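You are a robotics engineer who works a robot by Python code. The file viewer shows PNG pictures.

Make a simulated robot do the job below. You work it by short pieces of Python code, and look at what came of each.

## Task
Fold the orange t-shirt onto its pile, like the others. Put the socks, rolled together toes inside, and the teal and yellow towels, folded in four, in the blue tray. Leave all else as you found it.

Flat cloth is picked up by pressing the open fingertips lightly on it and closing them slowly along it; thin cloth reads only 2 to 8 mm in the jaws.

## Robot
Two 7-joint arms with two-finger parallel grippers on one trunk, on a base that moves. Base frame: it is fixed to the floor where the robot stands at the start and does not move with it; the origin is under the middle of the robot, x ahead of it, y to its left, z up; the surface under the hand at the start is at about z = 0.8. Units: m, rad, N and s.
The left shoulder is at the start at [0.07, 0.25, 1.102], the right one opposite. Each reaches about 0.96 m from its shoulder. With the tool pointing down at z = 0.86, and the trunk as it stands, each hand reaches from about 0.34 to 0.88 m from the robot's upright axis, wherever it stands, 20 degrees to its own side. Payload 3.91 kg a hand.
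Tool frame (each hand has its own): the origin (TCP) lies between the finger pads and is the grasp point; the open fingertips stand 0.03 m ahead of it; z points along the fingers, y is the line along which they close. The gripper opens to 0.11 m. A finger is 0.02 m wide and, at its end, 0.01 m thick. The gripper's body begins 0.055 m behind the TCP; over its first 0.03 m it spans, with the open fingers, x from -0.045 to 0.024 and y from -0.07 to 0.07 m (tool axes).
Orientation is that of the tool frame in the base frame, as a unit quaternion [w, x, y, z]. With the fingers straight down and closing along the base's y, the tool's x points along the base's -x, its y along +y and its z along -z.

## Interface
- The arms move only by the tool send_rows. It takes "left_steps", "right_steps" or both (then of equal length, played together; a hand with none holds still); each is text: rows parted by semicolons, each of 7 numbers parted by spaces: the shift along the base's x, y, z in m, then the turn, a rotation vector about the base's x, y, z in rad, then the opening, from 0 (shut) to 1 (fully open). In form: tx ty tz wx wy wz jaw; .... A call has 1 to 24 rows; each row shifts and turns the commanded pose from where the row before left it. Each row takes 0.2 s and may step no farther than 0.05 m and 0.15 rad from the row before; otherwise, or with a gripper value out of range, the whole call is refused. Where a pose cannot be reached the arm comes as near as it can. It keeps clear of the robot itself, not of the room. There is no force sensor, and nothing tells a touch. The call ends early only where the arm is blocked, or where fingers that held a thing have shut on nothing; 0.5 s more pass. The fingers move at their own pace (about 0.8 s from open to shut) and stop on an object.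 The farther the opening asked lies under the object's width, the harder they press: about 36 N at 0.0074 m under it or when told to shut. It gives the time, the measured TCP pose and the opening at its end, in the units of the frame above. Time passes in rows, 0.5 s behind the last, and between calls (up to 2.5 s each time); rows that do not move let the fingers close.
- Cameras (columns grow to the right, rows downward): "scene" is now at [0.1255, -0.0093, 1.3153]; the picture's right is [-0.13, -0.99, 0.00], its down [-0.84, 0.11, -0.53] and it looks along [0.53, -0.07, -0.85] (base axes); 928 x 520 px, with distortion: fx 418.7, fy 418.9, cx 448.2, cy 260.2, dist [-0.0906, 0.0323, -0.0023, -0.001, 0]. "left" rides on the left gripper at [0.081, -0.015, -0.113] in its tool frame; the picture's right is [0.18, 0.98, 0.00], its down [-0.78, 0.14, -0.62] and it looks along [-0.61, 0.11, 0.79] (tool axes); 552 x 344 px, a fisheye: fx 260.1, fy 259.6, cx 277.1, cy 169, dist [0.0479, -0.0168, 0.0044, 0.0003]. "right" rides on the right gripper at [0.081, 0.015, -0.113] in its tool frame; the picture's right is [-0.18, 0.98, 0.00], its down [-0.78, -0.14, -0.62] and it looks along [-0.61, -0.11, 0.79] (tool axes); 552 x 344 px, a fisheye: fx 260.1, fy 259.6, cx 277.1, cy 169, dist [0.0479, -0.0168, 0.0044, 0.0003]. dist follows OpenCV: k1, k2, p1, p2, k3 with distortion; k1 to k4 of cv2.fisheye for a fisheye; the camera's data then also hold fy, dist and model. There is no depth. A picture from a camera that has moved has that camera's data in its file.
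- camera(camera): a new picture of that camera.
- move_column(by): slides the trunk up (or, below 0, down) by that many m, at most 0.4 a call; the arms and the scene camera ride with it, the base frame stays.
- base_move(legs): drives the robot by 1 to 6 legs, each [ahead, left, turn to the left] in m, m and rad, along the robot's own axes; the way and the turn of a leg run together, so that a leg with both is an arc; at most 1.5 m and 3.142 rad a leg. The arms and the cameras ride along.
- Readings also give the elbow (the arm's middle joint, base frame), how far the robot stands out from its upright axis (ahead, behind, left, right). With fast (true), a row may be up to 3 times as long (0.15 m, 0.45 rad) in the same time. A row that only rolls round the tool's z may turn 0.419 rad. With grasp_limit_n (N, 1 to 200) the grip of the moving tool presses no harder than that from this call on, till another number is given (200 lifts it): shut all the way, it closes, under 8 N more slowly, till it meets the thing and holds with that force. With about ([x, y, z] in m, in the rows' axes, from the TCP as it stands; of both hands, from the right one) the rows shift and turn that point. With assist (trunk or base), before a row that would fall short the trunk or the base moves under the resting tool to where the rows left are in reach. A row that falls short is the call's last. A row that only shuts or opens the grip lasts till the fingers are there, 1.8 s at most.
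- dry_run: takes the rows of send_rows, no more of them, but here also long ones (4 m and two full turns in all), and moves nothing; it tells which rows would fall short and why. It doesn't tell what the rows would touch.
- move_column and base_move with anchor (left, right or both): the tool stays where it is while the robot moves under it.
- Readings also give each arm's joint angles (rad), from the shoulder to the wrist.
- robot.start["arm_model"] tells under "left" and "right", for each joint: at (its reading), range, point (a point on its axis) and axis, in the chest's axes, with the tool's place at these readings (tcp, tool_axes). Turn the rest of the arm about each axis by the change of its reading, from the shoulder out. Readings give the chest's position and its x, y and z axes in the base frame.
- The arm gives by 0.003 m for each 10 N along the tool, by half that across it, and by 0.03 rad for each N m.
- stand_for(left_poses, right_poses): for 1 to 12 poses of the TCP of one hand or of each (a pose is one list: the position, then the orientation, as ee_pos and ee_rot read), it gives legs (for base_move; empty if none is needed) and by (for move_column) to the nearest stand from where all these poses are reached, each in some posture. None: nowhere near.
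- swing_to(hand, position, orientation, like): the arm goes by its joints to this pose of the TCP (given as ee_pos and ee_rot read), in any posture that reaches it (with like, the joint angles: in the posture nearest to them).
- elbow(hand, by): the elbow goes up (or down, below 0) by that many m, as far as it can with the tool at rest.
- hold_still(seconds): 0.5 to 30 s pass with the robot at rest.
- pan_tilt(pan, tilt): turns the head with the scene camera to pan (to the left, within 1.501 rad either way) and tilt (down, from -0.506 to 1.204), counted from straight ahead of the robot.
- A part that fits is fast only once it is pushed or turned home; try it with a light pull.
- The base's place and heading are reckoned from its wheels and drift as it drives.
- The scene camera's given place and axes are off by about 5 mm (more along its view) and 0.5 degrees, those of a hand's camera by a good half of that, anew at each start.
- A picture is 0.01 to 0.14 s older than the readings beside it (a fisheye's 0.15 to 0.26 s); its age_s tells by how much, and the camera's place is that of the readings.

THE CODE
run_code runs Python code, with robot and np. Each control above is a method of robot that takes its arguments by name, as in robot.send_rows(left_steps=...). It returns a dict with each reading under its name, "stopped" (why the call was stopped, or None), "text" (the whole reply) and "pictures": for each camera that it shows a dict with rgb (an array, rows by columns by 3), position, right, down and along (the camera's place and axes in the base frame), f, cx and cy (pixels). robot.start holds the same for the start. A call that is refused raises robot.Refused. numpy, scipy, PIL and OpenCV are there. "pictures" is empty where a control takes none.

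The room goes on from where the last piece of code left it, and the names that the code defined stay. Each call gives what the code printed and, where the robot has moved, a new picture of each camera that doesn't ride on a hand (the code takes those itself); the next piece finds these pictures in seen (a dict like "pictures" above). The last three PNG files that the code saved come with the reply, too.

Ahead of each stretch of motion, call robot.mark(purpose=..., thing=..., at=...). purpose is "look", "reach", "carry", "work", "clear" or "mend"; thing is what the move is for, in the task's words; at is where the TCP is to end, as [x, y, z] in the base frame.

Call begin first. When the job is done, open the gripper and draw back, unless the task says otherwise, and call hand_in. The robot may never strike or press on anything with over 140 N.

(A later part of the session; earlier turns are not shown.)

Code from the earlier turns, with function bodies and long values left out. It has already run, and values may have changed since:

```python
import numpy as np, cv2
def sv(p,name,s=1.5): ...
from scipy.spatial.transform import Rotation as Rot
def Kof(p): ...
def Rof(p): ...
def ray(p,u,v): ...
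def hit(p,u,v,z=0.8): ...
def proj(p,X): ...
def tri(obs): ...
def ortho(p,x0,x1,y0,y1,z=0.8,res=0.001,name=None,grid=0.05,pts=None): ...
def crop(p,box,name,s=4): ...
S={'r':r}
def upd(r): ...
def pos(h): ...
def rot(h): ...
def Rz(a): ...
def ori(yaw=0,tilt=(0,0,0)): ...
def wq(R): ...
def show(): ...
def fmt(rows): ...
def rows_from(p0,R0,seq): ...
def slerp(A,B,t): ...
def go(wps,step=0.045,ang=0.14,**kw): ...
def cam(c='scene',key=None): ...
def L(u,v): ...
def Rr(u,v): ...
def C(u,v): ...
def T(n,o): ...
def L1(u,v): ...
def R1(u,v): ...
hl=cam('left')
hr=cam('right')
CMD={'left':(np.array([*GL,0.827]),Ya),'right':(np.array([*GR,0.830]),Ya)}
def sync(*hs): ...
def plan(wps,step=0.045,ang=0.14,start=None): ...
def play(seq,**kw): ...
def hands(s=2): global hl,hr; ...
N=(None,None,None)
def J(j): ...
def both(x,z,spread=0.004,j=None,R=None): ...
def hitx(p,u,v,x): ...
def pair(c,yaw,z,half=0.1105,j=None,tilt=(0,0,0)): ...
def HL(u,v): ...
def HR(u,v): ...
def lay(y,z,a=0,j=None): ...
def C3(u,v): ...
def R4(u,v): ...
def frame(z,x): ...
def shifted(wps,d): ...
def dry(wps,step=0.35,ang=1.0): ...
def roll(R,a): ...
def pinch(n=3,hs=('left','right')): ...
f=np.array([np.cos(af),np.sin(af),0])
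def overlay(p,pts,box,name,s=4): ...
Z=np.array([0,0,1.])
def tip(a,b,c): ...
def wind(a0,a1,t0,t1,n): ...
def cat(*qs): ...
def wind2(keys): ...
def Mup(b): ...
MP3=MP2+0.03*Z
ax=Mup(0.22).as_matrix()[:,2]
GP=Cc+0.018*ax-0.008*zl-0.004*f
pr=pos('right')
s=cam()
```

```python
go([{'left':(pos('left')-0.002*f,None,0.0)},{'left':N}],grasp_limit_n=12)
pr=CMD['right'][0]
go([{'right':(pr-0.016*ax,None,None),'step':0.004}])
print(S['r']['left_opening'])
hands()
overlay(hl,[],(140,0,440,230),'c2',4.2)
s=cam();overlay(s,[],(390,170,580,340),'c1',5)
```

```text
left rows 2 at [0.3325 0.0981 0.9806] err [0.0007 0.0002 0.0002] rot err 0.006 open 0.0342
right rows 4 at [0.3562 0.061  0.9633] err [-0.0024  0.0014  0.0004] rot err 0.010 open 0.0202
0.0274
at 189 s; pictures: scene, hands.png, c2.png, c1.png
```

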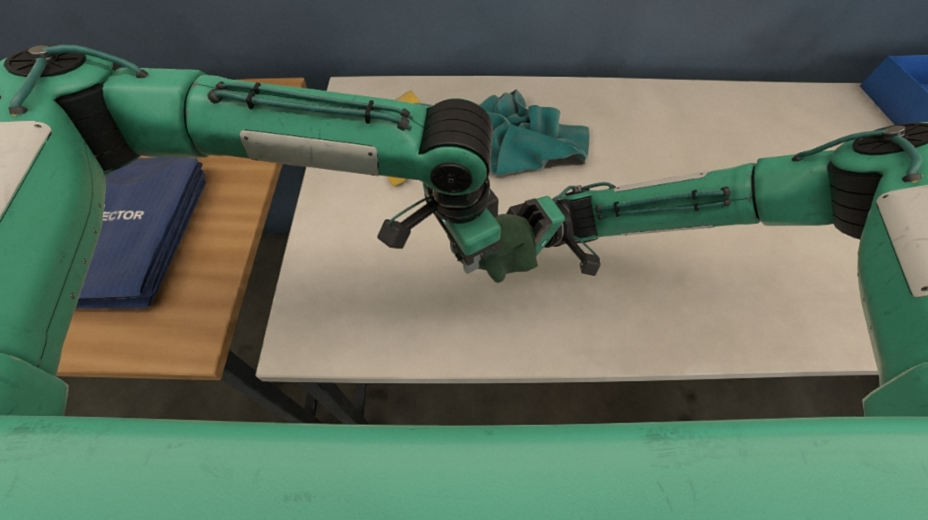

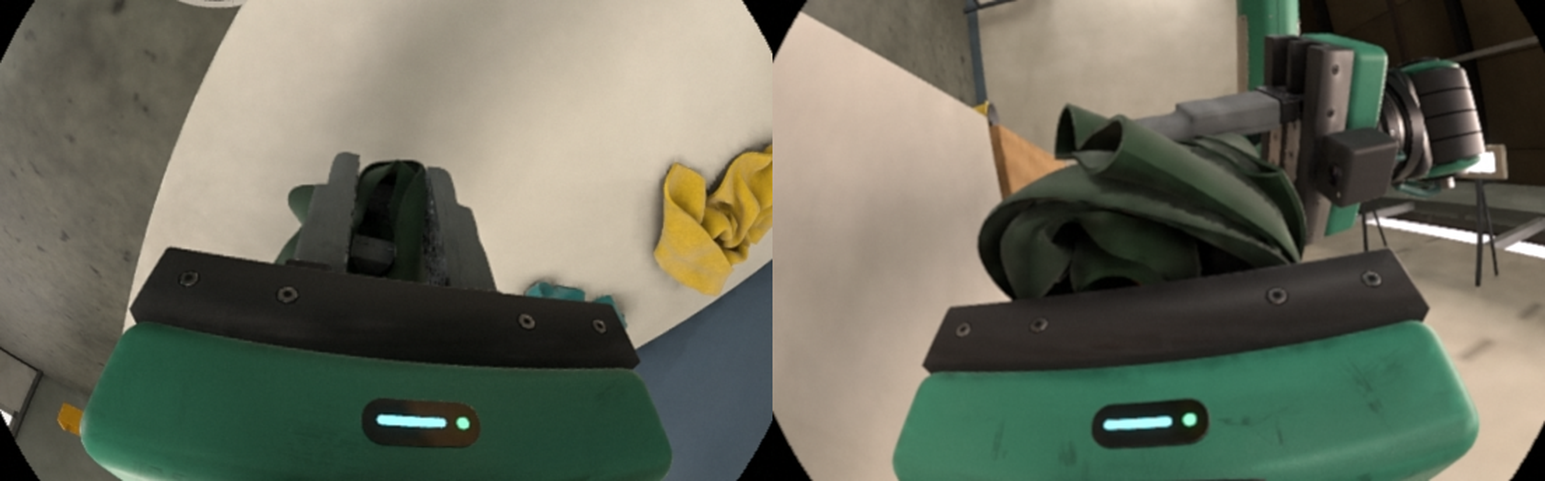

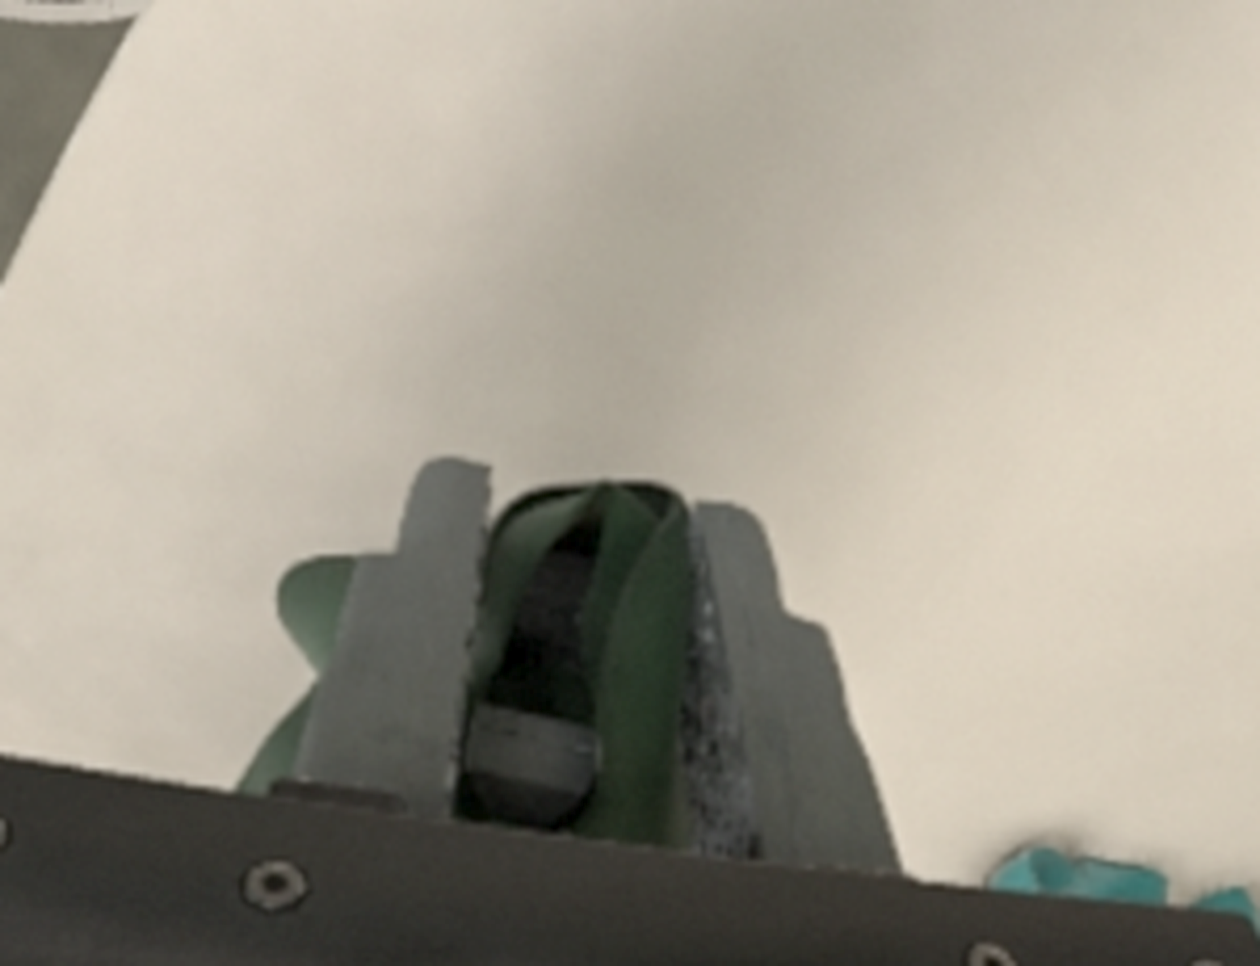

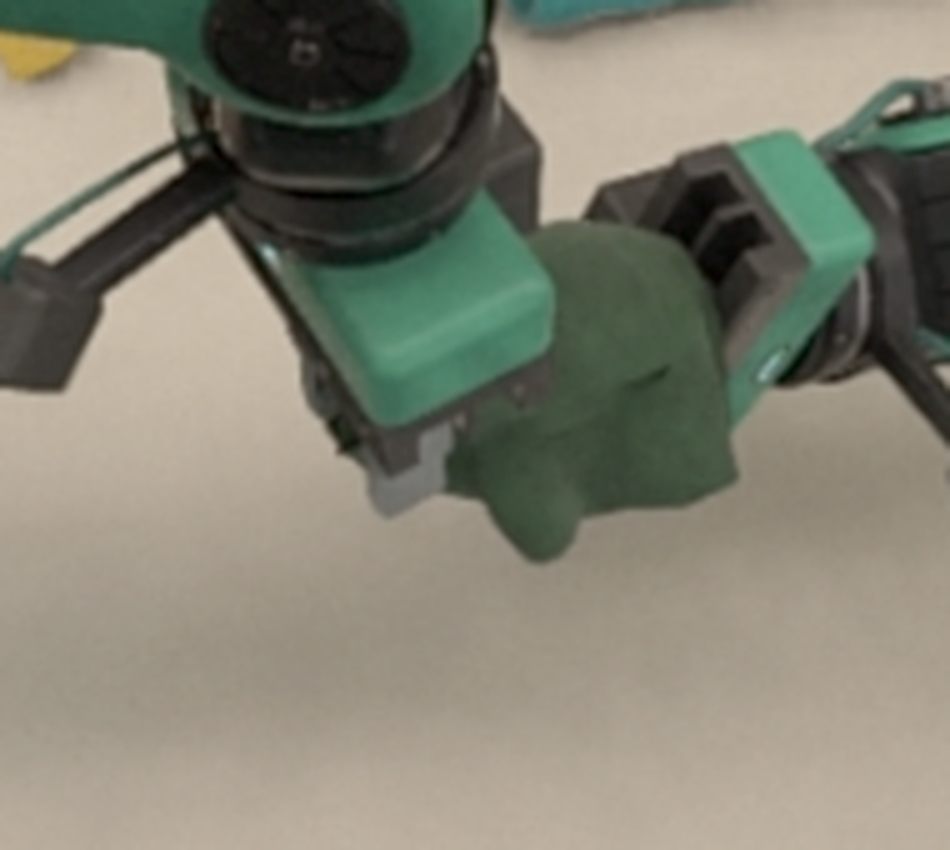

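```python
af=0.22; f=np.array([np.cos(af),np.sin(af),0]); m=np.array([-f[1],f[0],0])
M0=frame(m,Z); L0=frame(-m,Z)
def RM(a): return Rot.from_rotvec(m*a)*M0
def LM(t): return Rot.from_rotvec(m*t)*L0
def e(al): return -np.sin(al)*f+np.cos(al)*Z
WM=np.array([0.47,0.11,1.12])
C1=WM+0.03*f-0.02*Z
w1=[{'left':(CMD['left'][0]+0.05*m+0.03*Z,None,0.6),'right':N},
    {'right':(C1,RM(3.5),0),'left':(C1+0.16*m-0.05*f+0.0*Z,slerp(CMD['left'][1],L0,0.7),0.6)},
    {'right':(C1,RM(2.4),0),'left':(C1+0.13*m-0.045*f-0.07*Z,L0,0.6)}]
w2=[{'left':(C1+0.01*m-0.045*f-0.07*Z,L0,0.6)},
    {'right':(C1-0.05*Z,RM(1.2),0),'left':(C1-0.13*f-0.05*Z,LM(0.8),0)},
    {'right':(WM-0.14*Z,RM(0),0),'left':(WM+0.12*Z,LM(1.57),0)},
    {'right':(WM-0.19*Z,RM(0),0),'left':(WM+0.20*Z,LM(1.57),0)}]
w3=[{'right':(WM-(0.19-0.011*a)*Z,RM(a),0),'left':(WM+(0.19-0.011*a)*Z,LM(1.57),0)} for a in (1.7,3.4,5.0)]
for psi,l,th in [(1.57,0.23,1.2),(3.14,0.19,0),(4.7,0.15,-1.3),(6.28,0.1,-2.5),(8.2,0.06,-3.67)]:
    w3.append({'right':(WM-l/2*e(psi),RM(5.0),0),'left':(WM+l/2*e(psi)+0.03*e(psi-np.pi/2)+0.03*m,LM(th),0)})
dry(w1+w2+w3[:3],step=0.5,ang=1.8)
dry(w1[:2]+[{'right':(C1,RM(4.3),0),'left':(WM+0.13*Z,LM(1.0),0)}]+w3[2:],step=0.5,ang=0.9)
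```

```text
11 rows: left hand would fall short: row 7, 8, 9, 10, 11 (row 7: joint 5, 7 at its end (1 is at the shoulder); short by 0.064 m and 0.227 rad; another posture of the arm reaches the last pose; with assist the robot looks for a place from which the rows are in reach)
16 rows: left hand would fall short: row 7, 8 (row 7: joint 5, 7 at its end (1 is at the shoulder); short by 0.006 m and 0.384 rad; another posture of the arm reaches the last pose; with assist the robot looks for a place from which the rows are in reach)
at 189 s; pictures: scene
```

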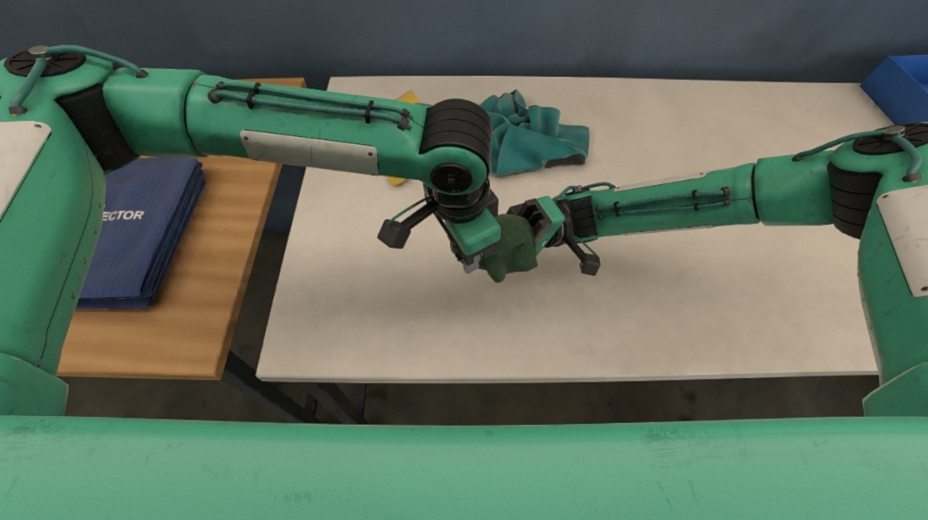

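```python
def build(tt,WM,dz=0):
    WM=WM-dz*Z; C1=WM+0.03*f-0.02*Z
    w1=[{'right':(C1,RM(3.5),0),'left':(C1+0.16*m-0.05*f+0.0*Z,slerp(CMD['left'][1],L0,0.7),0.6)},
        {'right':(C1,RM(2.4),0),'left':(C1+0.01*m-0.045*f-0.07*Z,L0,0.6)}]
    w2=[{'right':(C1-0.05*Z,RM(1.2),0),'left':(C1-0.13*f-0.05*Z,LM(tt/2),0)},
        {'right':(WM-0.19*Z,RM(0),0),'left':(WM+0.20*Z,LM(tt),0)}]
    w3=[{'right':(WM-(0.19-0.011*a)*Z,RM(a),0),'left':(WM+(0.19-0.011*a)*Z,LM(tt),0)} for a in (1.7,3.4,5.0)]
    w4=[]
    for psi,l,th in [(1.57,0.23,tt),(3.14,0.19,0),(4.7,0.15,-1.3),(6.28,0.1,-2.5),(8.2,0.06,-3.67)]:
        w4.append({'right':(WM-l/2*e(psi),RM(5.0),0),'left':(WM+l/2*e(psi)+0.03*e(psi-np.pi/2)+0.03*m,LM(th),0)})
    return w1,w2,w3,w4
for tt,dz in [(0.8,0),(0.5,0),(1.2,0.2),(1.57,0.2)]:
    w1,w2,w3,w4=build(tt,WM,dz); print(tt,dz)
    dry(w1+w2+w3,step=0.5,ang=1.8)
    dry(w1[:1]+[{'right':(None,RM(4.3),0),'left':(w3[2]['left'][0],LM(tt),0)}]+w3[2:]+w4,step=0.5,ang=0.9)
```

```text
0.8 0
8 rows: every row is in reach
14 rows: every row is in reach
0.5 0
8 rows: every row is in reach
14 rows: every row is in reach
1.2 0.2
8 rows: every row is in reach
16 rows: every row is in reach
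1.57 0.2
8 rows: left hand would fall short: row 5, 6 (row 5: joint 5, 7 at its end (1 is at the shoulder); short by 0.019 m and 0.052 rad; another posture of the arm reaches the last pose; with assist the robot looks for a place from which the rows are in reach)
16 rows: every row is in reach
at 189 s; pictures: scene
```

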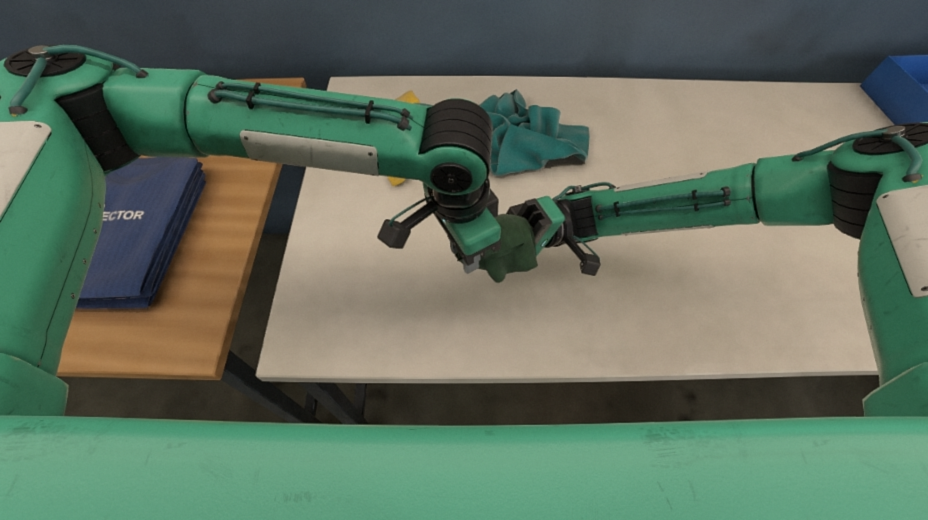

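```python
robot.mark(purpose='mend',thing='socks',at=list(C1))
go([{'left':J(0.5)}],grasp_limit_n=200)
C1=np.array([0.47,0.10,1.07])
w=[{'left':(CMD['left'][0]+0.05*m+0.02*Z,None,0.6),'right':J(0)},
   {'right':(C1,RM(3.2),0),'left':(C1+0.16*m-0.05*f-0.01*Z,slerp(CMD['left'][1],L0,0.75),0.6)},
   {'right':(C1,RM(2.4),0),'left':(C1+0.13*m-0.045*f-0.07*Z,L0,0.6)}]
go(w)
hands();show()
s=cam();overlay(s,[],(360,90,580,290),'c1',4.5)
overlay(hl,[],(120,0,440,230),'c2',4)
```

```text
left rows 1 at [0.3317 0.098  0.9805] err [-0.0001  0.0001  0.0001] rot err 0.005 open 0.0554
left rows 24 at [0.3978 0.2187 0.9998] err [ 0.0001  0.0017 -0.0002] rot err 0.004 open 0.0664
right rows 24 at [0.4705 0.0999 1.0707] err [ 0.0005 -0.0001  0.0007] rot err 0.002 open 0.0066
left [0.3978 0.2187 0.9998] z [ 0.215 -0.977 -0.   ] y [-0.977 -0.215  0.   ] open 0.0664 q [0.496, 0.892, -0.901, 1.951, 2.529, -0.504, 1.529] elb [0.097, 0.6711, 1.021]
right [0.4705 0.0999 1.0707] z [-0.22   0.976 -0.   ] y [-0.718 -0.162 -0.677] open 0.0066 q [1.269, 0.649, -1.574, 1.534, -0.084, 0.908, 0.578] elb [0.268, -0.358, 1.148]
base [-0.1127, 0.1202, -0.008] chest [-0.109, 0.1216, 1.2464] t 195.7 stopped None
at 197 s; pictures: scene, hands.png, c1.png, c2.png
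```

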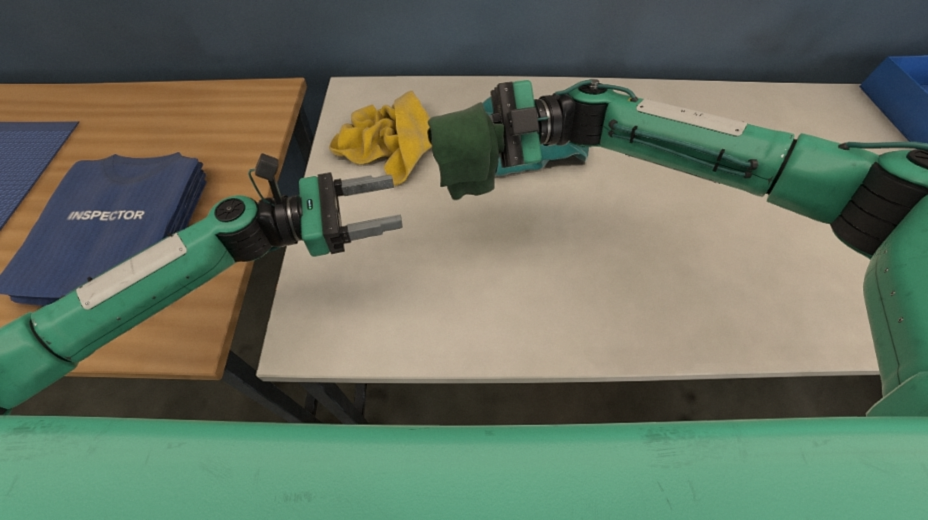

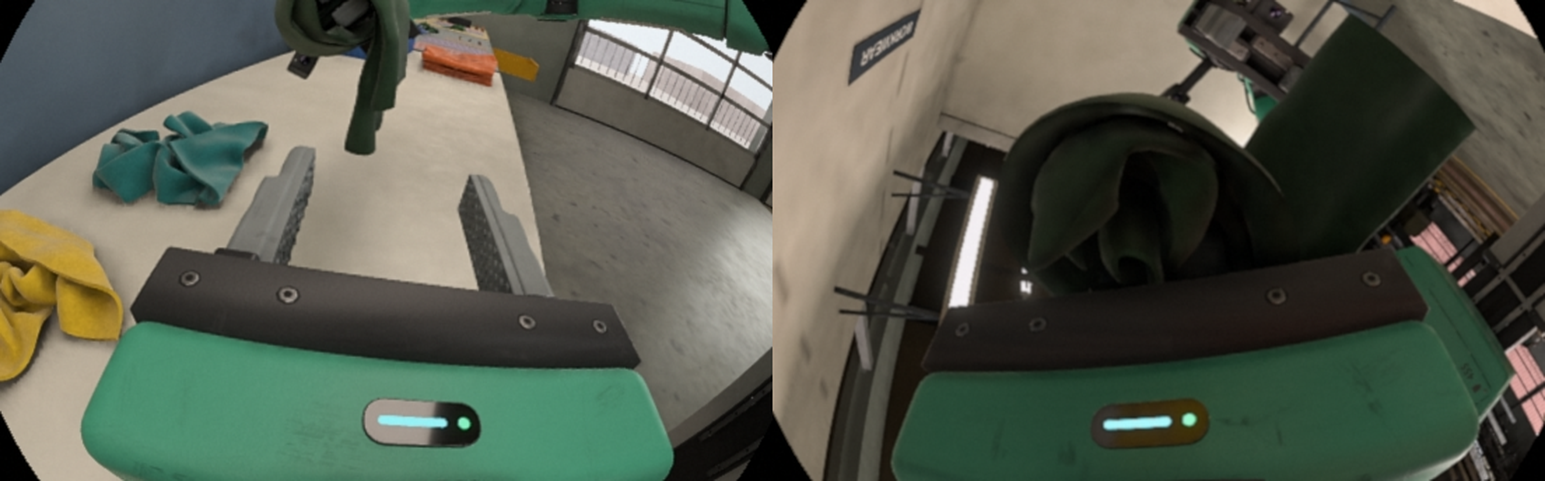

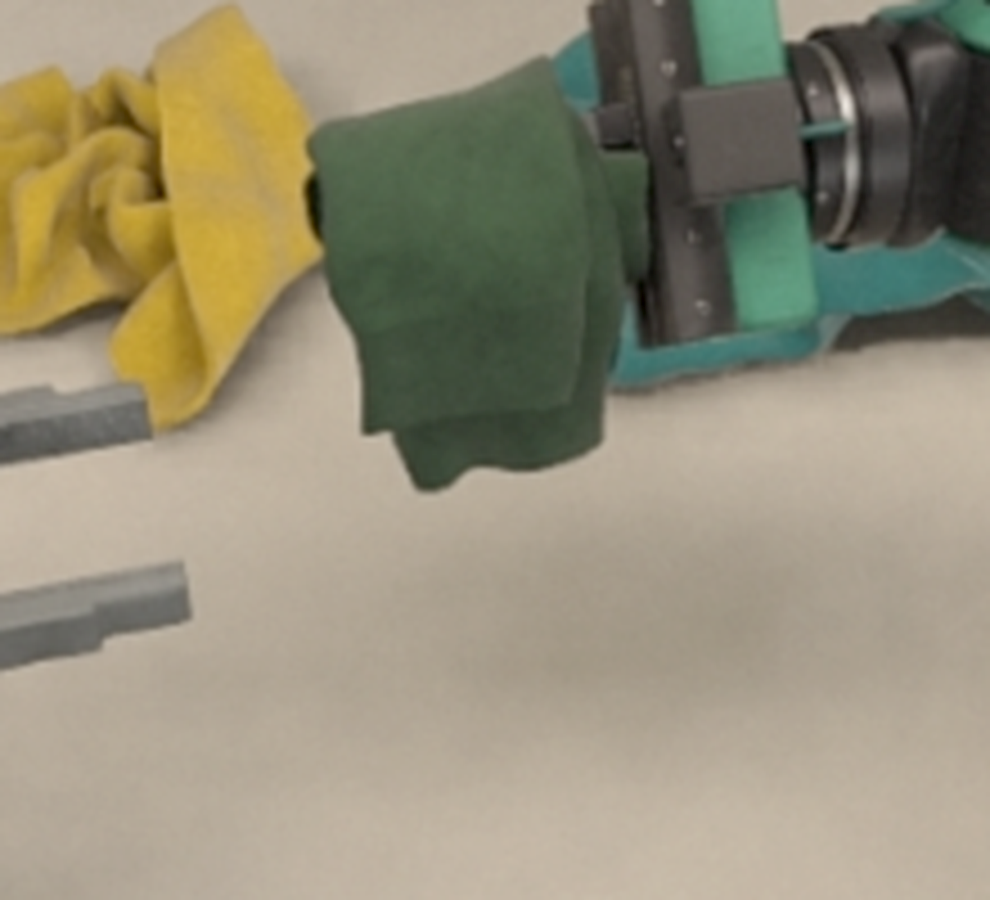

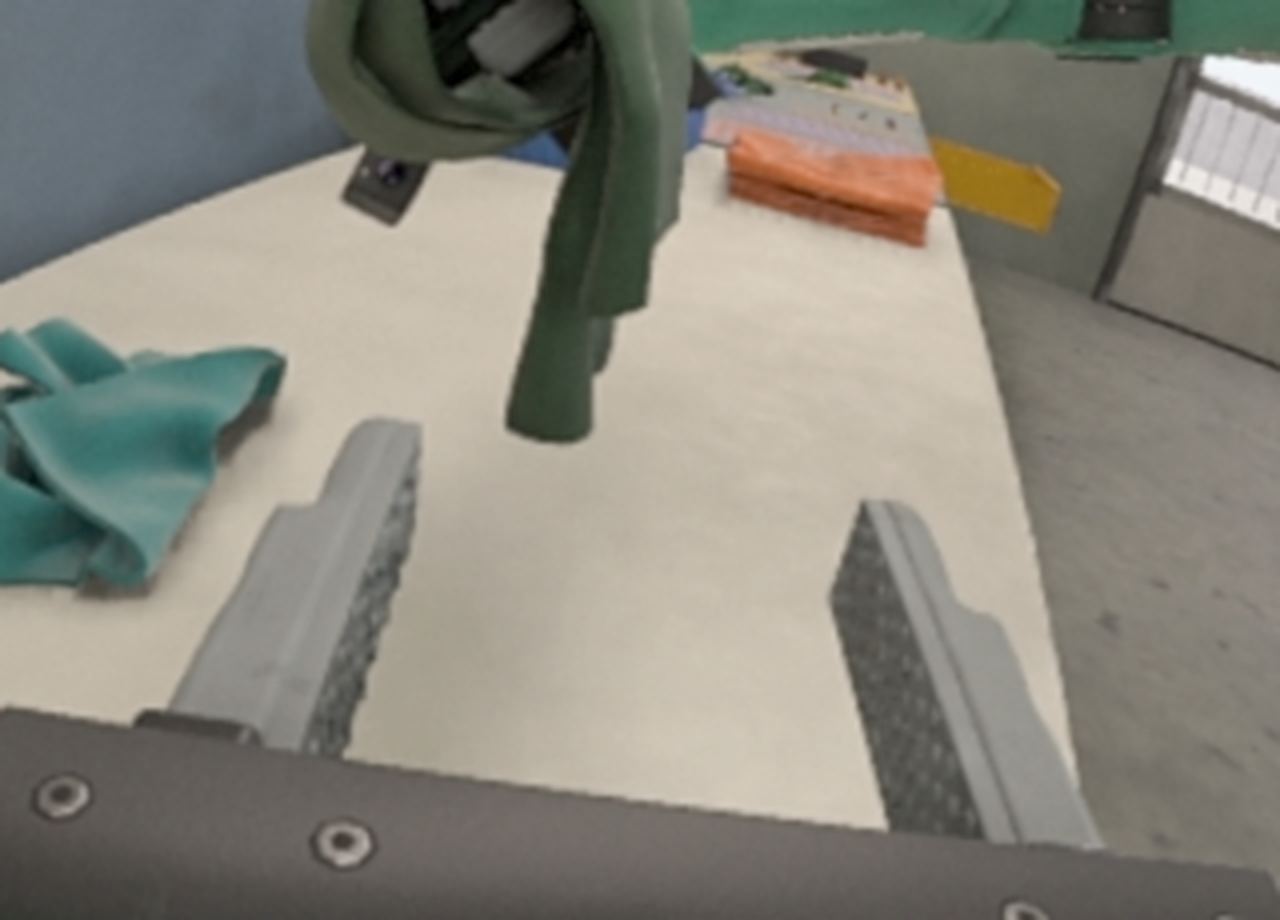

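```python
def CR(p,box,sc): return lambda u,v:(p,box[0]+u/sc-0.5,box[1]+v/sc-0.5)
a_=CR(s,(360,90),4.5);b_=CR(hl,(120,0),4)
def rel(X,C): d=X-C; return np.round([d@f,d@m,d[2]],3)
print(rel(T('outer',[a_(365,433),b_(615,312)]),C1), rel(T('inner',[a_(425,490),b_(550,440)]),C1))
print(rel(T('outer2',[a_(572,405),b_(672,228)]),C1), rel(T('inner2',[a_(603,440),b_(600,372)]),C1))
```

```text
outer [0.4241 0.1273 1.014 ] [0. 0.]
inner [0.4373 0.1075 0.972 ] [0.0005 0.0005]
[-0.039  0.037 -0.056] [-0.03   0.014 -0.098]
outer2 [0.4265 0.062  1.0206] [0.0022 0.0022]
inner2 [0.4449 0.0478 0.9752] [0.0082 0.0082]
[-0.051 -0.028 -0.049] [-0.036 -0.045 -0.095]
at 197 s; pictures: none, as the robot has not moved
```

```python
C1=np.array([0.48,0.09,1.13])
go([{'right':(C1,RM(0.0),0),'left':(C1+0.15*m-0.04*f-0.12*Z,L0,0.7)}],ang=0.14)
hands()
s=cam();overlay(s,[],(360,50,580,250),'c1',4.5)
overlay(hl,[],(120,0,440,230),'c2',4)
```

```text
left rows 18 at [0.4082 0.2298 1.0105] err [-0.      0.0021  0.0005] rot err 0.006 open 0.0754
right rows 18 at [0.4811 0.0894 1.1295] err [ 0.0011 -0.0006 -0.0005] rot err 0.003 open 0.0066
at 204 s; pictures: scene, hands.png, c1.png, c2.png
```

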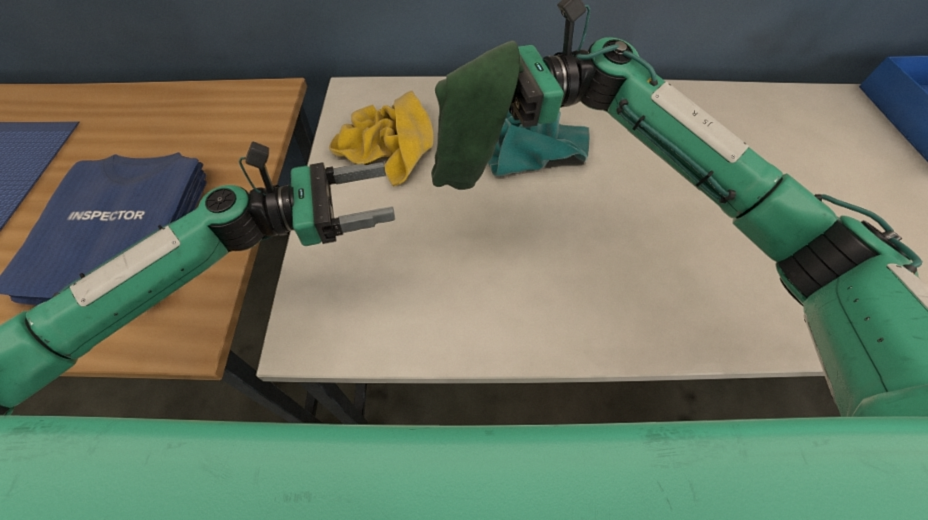

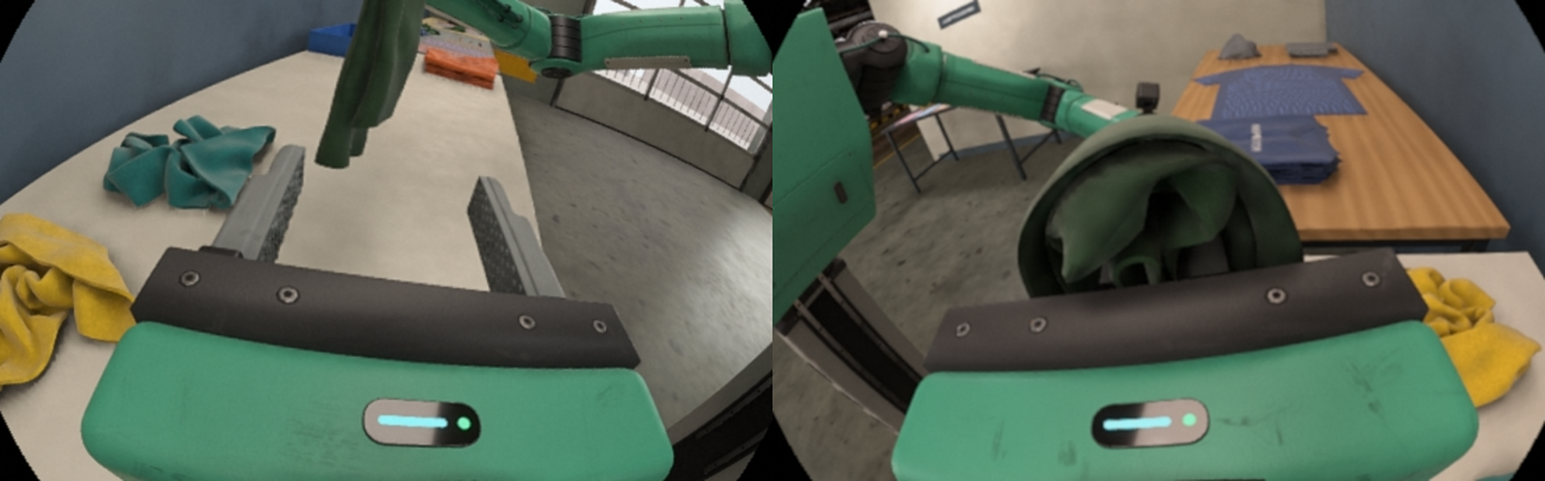

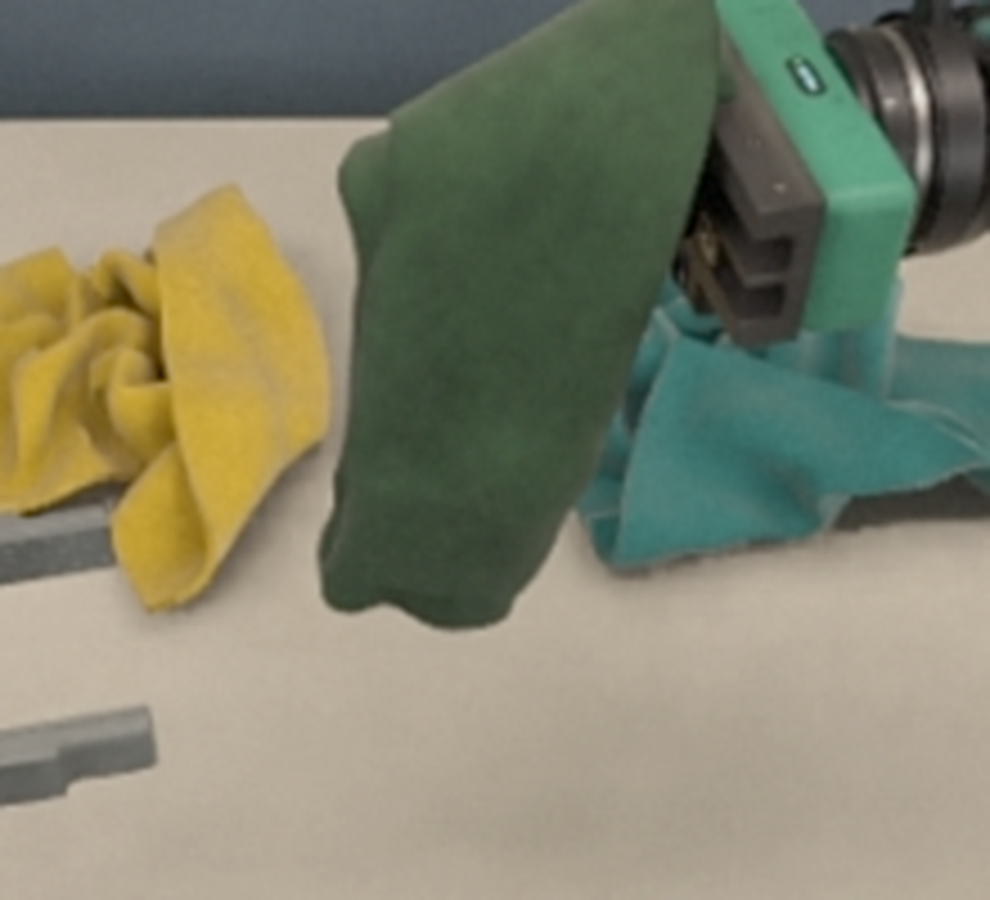

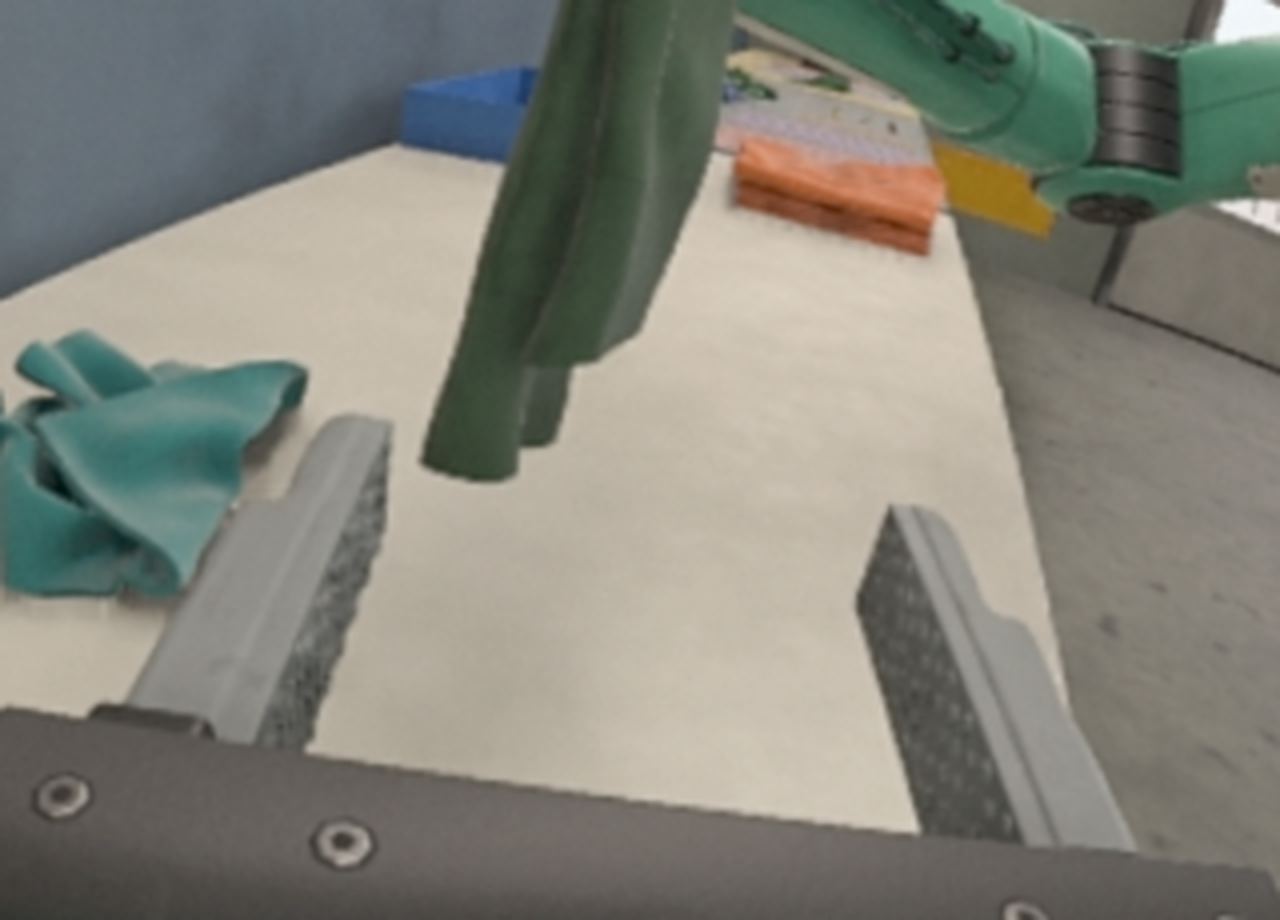

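```python
a_=CR(s,(360,50),4.5);b_=CR(hl,(120,0),4)
print(rel(T('inner',[a_(335,600),b_(470,478)]),C1))
print(rel(T('outer',[a_(345,608),b_(560,365)]),C1))
print(rel(T('outer2',[a_(500,618),b_(635,338)]),C1))
overlay(s,[],(420,150,500,200),'c1',14)
```

```text
inner [0.4615 0.1384 0.979 ] [0.0011 0.0011]
[-0.007  0.051 -0.151]
outer [0.4417 0.1336 1.005 ] [0.0048 0.0048]
[-0.028  0.051 -0.125]
outer2 [0.4367 0.0831 1.    ] [0.0013 0.0013]
[-0.044  0.003 -0.13 ]
at 204 s; pictures: c1.png
```

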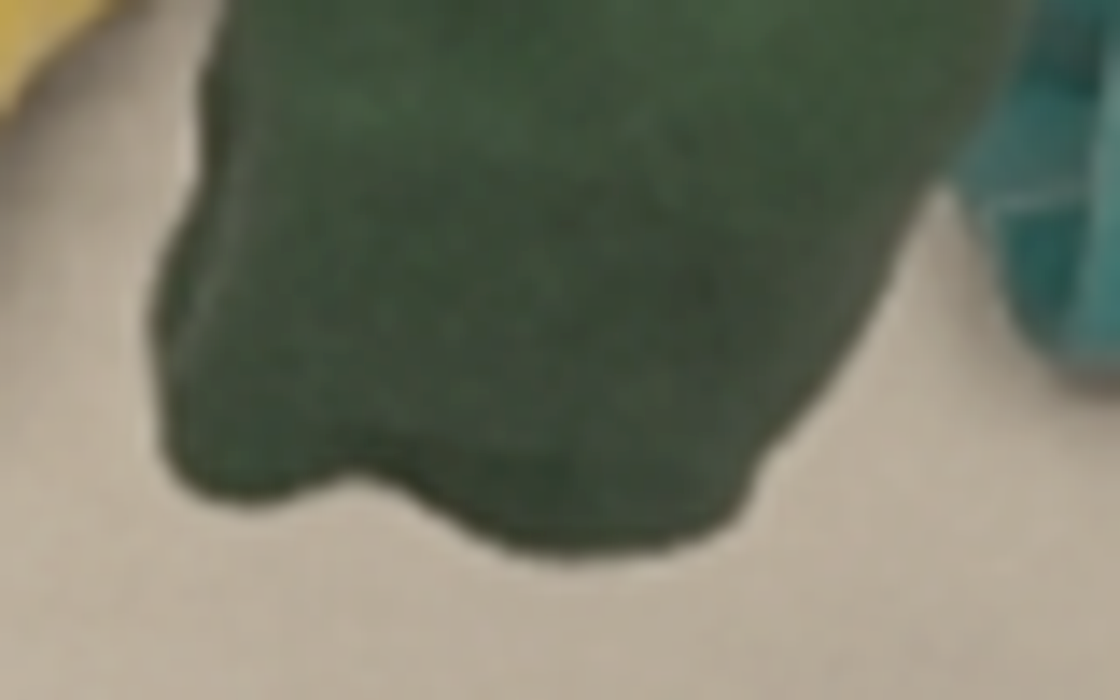

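```python
G=C1-0.027*f+0.03*m-0.103*Z
robot.mark(purpose='mend',thing='socks',at=list(G))
go([{'left':(G+0.07*m,None,None)},{'left':(G,None,None),'step':0.03},{'left':J(0)}])
print(S['r']['left_opening'])
C2=np.array([0.48,0.09,1.0])
w=[{'right':(C1-0.04*Z,None,None),'left':(C1-0.04*Z-0.125*f+0.03*m-0.04*Z,LM(0.4),None)},
   {'right':(C1-0.09*Z,None,None),'left':(C1-0.09*Z-0.12*f+0.025*m+0.09*Z,LM(0.8),None)},
   {'right':(C2,None,None),'left':(C2-0.0*f+0.02*m+0.185*Z,LM(0.8),None)}]
if S['r']['left_opening']>0.002: go(w,step=0.035)
hands()
s=cam();overlay(s,[],(360,0,600,260),'c1',3.6)
```

```text
left rows 6 at [0.4477 0.1147 1.0274] err [0.0006 0.0013 0.0004] rot err 0.007 open 0.0042
0.0042
left rows 10 at [0.477  0.1109 1.1831] err [ 0.0014  0.0014 -0.0019] rot err 0.012 open 0.0045
right rows 10 at [0.4821 0.0906 1.0034] err [0.0021 0.0006 0.0034] rot err 0.016 open 0.0061
at 210 s; pictures: scene, hands.png, c1.png
```

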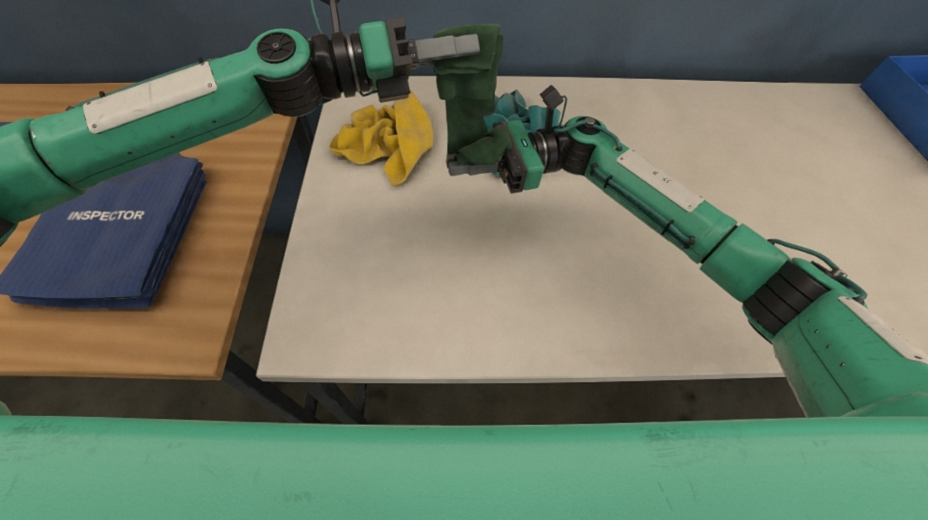

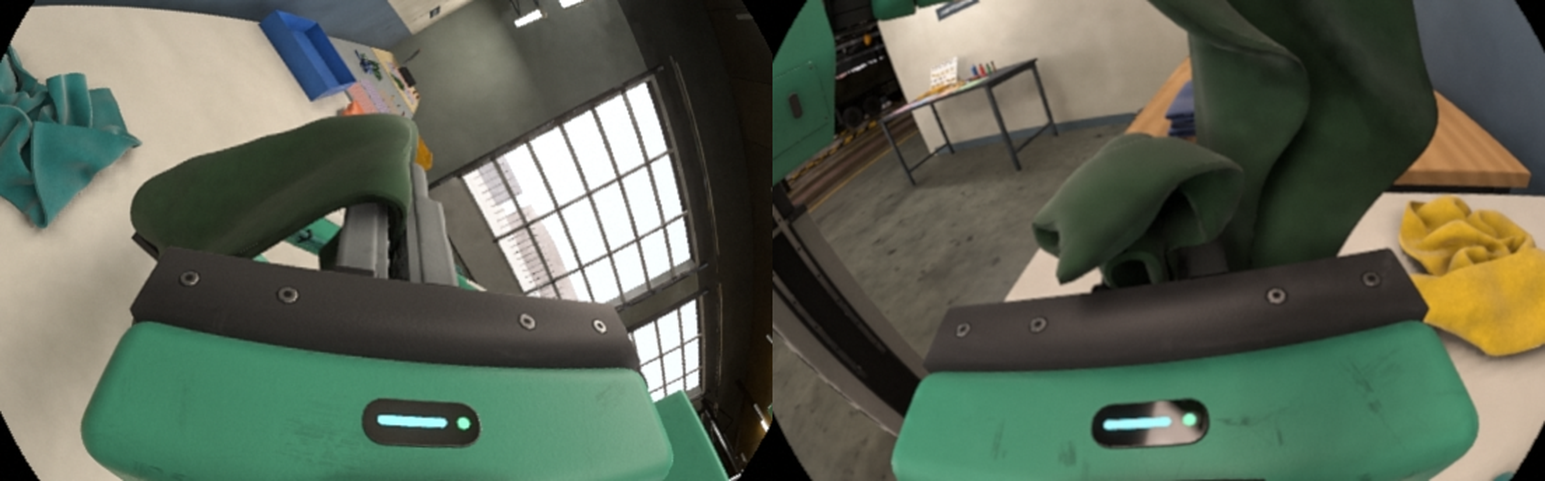

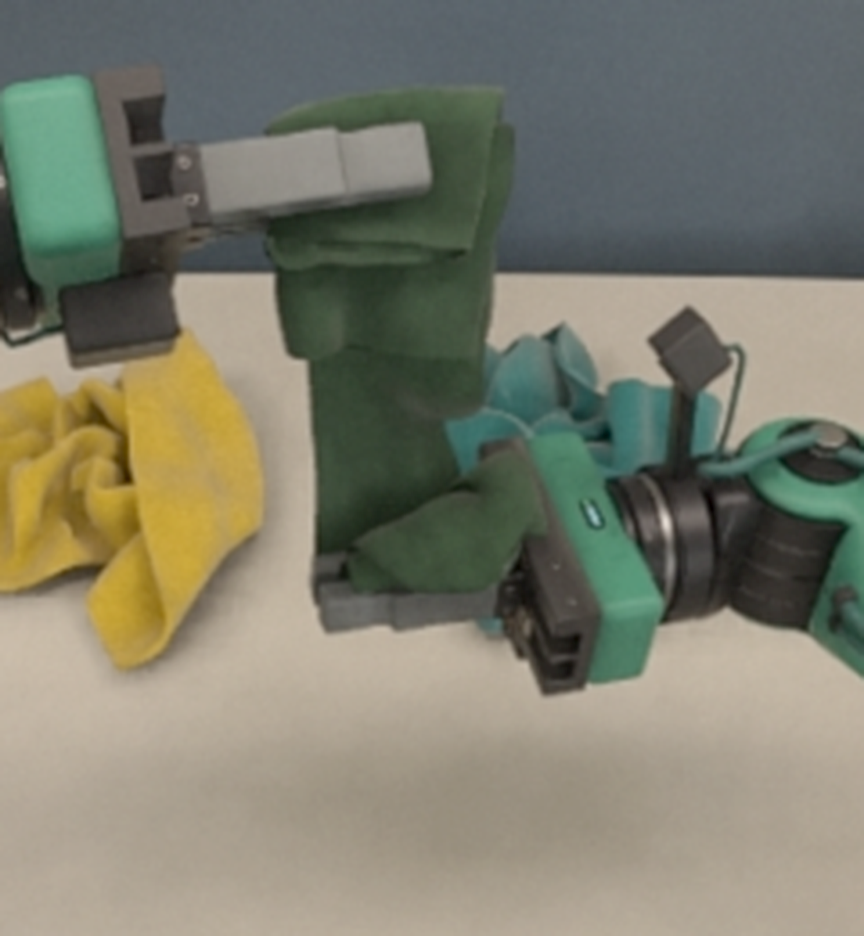

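```python
LP=C2+0.02*m+0.32*Z
go([{'right':J(0.4),'left':(C2+0.02*m+0.175*Z,None,None)},{'right':(C2-0.10*m-0.01*f-0.02*Z,None,0.6),'left':(C2+0.02*m+0.22*Z,None,None),'step':0.03},{'right':(C2-0.11*m+0.0*f-0.04*Z,None,0.8),'left':(LP,None,None),'step':0.03}])
upd(robot.hold_still(seconds=1.0))
hands()
s=cam();overlay(s,[],(360,0,600,260),'c1',3.6)
overlay(hr,[],(120,0,440,230),'c2',4)
```

```text
left rows 9 at [0.4762 0.1107 1.3208] err [0.0006 0.0012 0.0008] rot err 0.002 open 0.0042
right rows 9 at [ 0.5053 -0.0183  0.9591] err [ 0.0013 -0.001  -0.0009] rot err 0.005 open 0.0882
at 215 s; pictures: scene, hands.png, c1.png, c2.png
```

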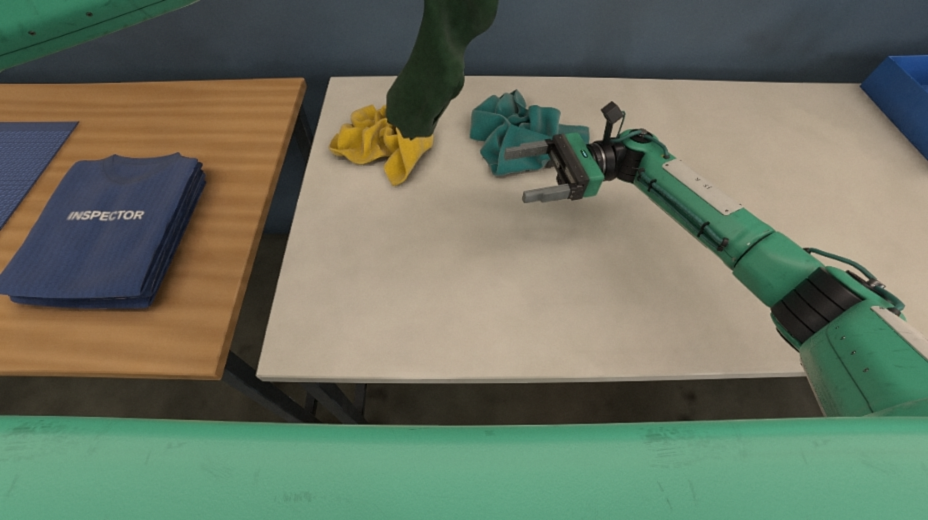

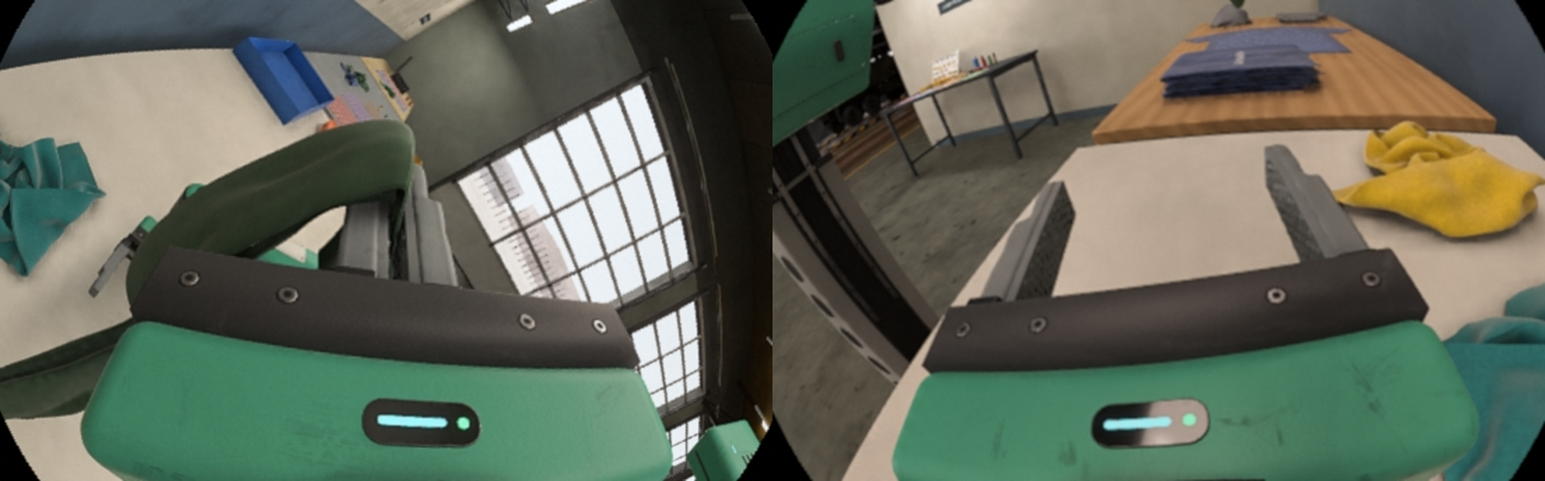

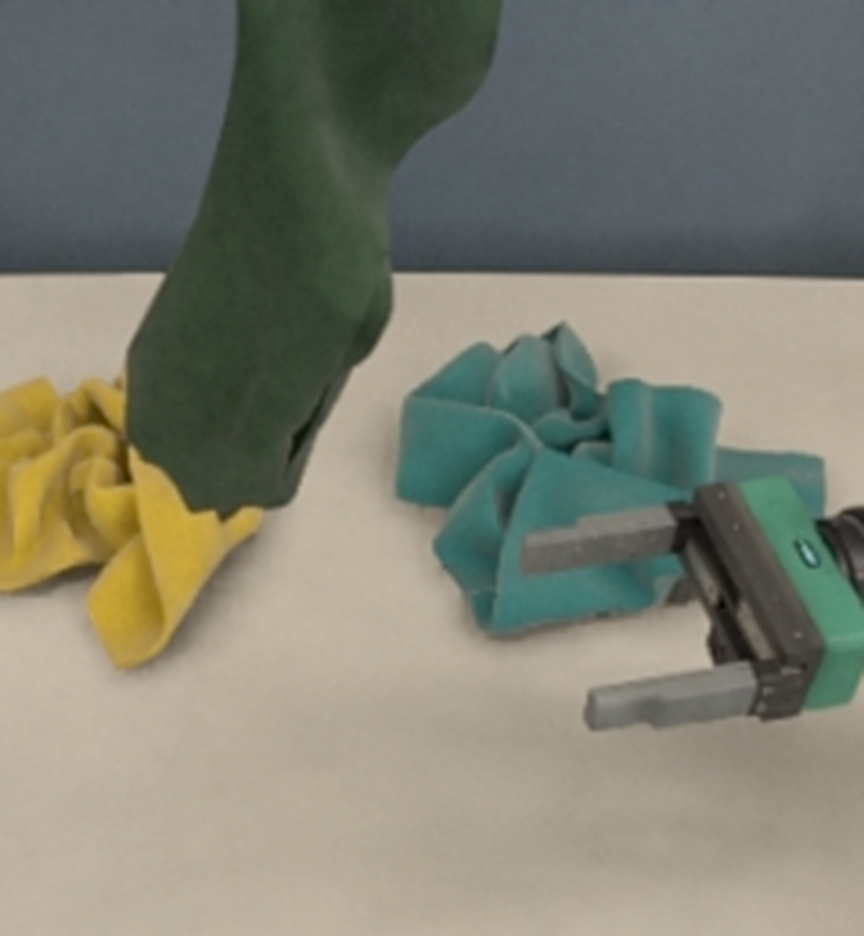

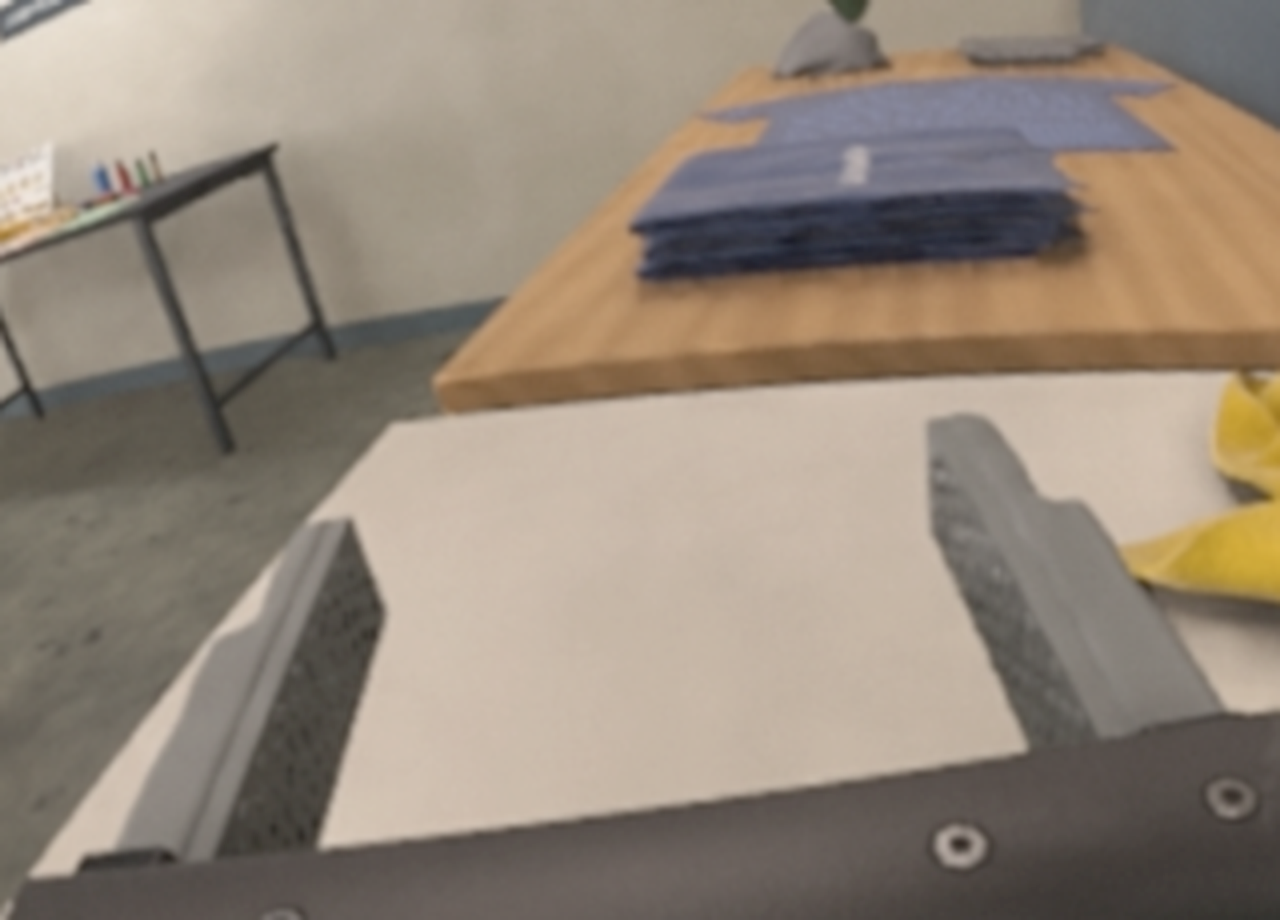

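```python
LP=C2-0.03*m+0.24*Z
go([{'left':(LP,None,None),'step':0.02}])
upd(robot.hold_still(seconds=1.0))
hands()
s=cam();overlay(s,[],(380,0,600,230),'c1',4)
overlay(hr,[],(170,0,450,200),'c2',4.5)
```

```text
left rows 5 at [0.4872 0.0616 1.2406] err [0.0007 0.0009 0.0006] rot err 0.004 open 0.0042
at 221 s; pictures: scene, hands.png, c1.png, c2.png
```

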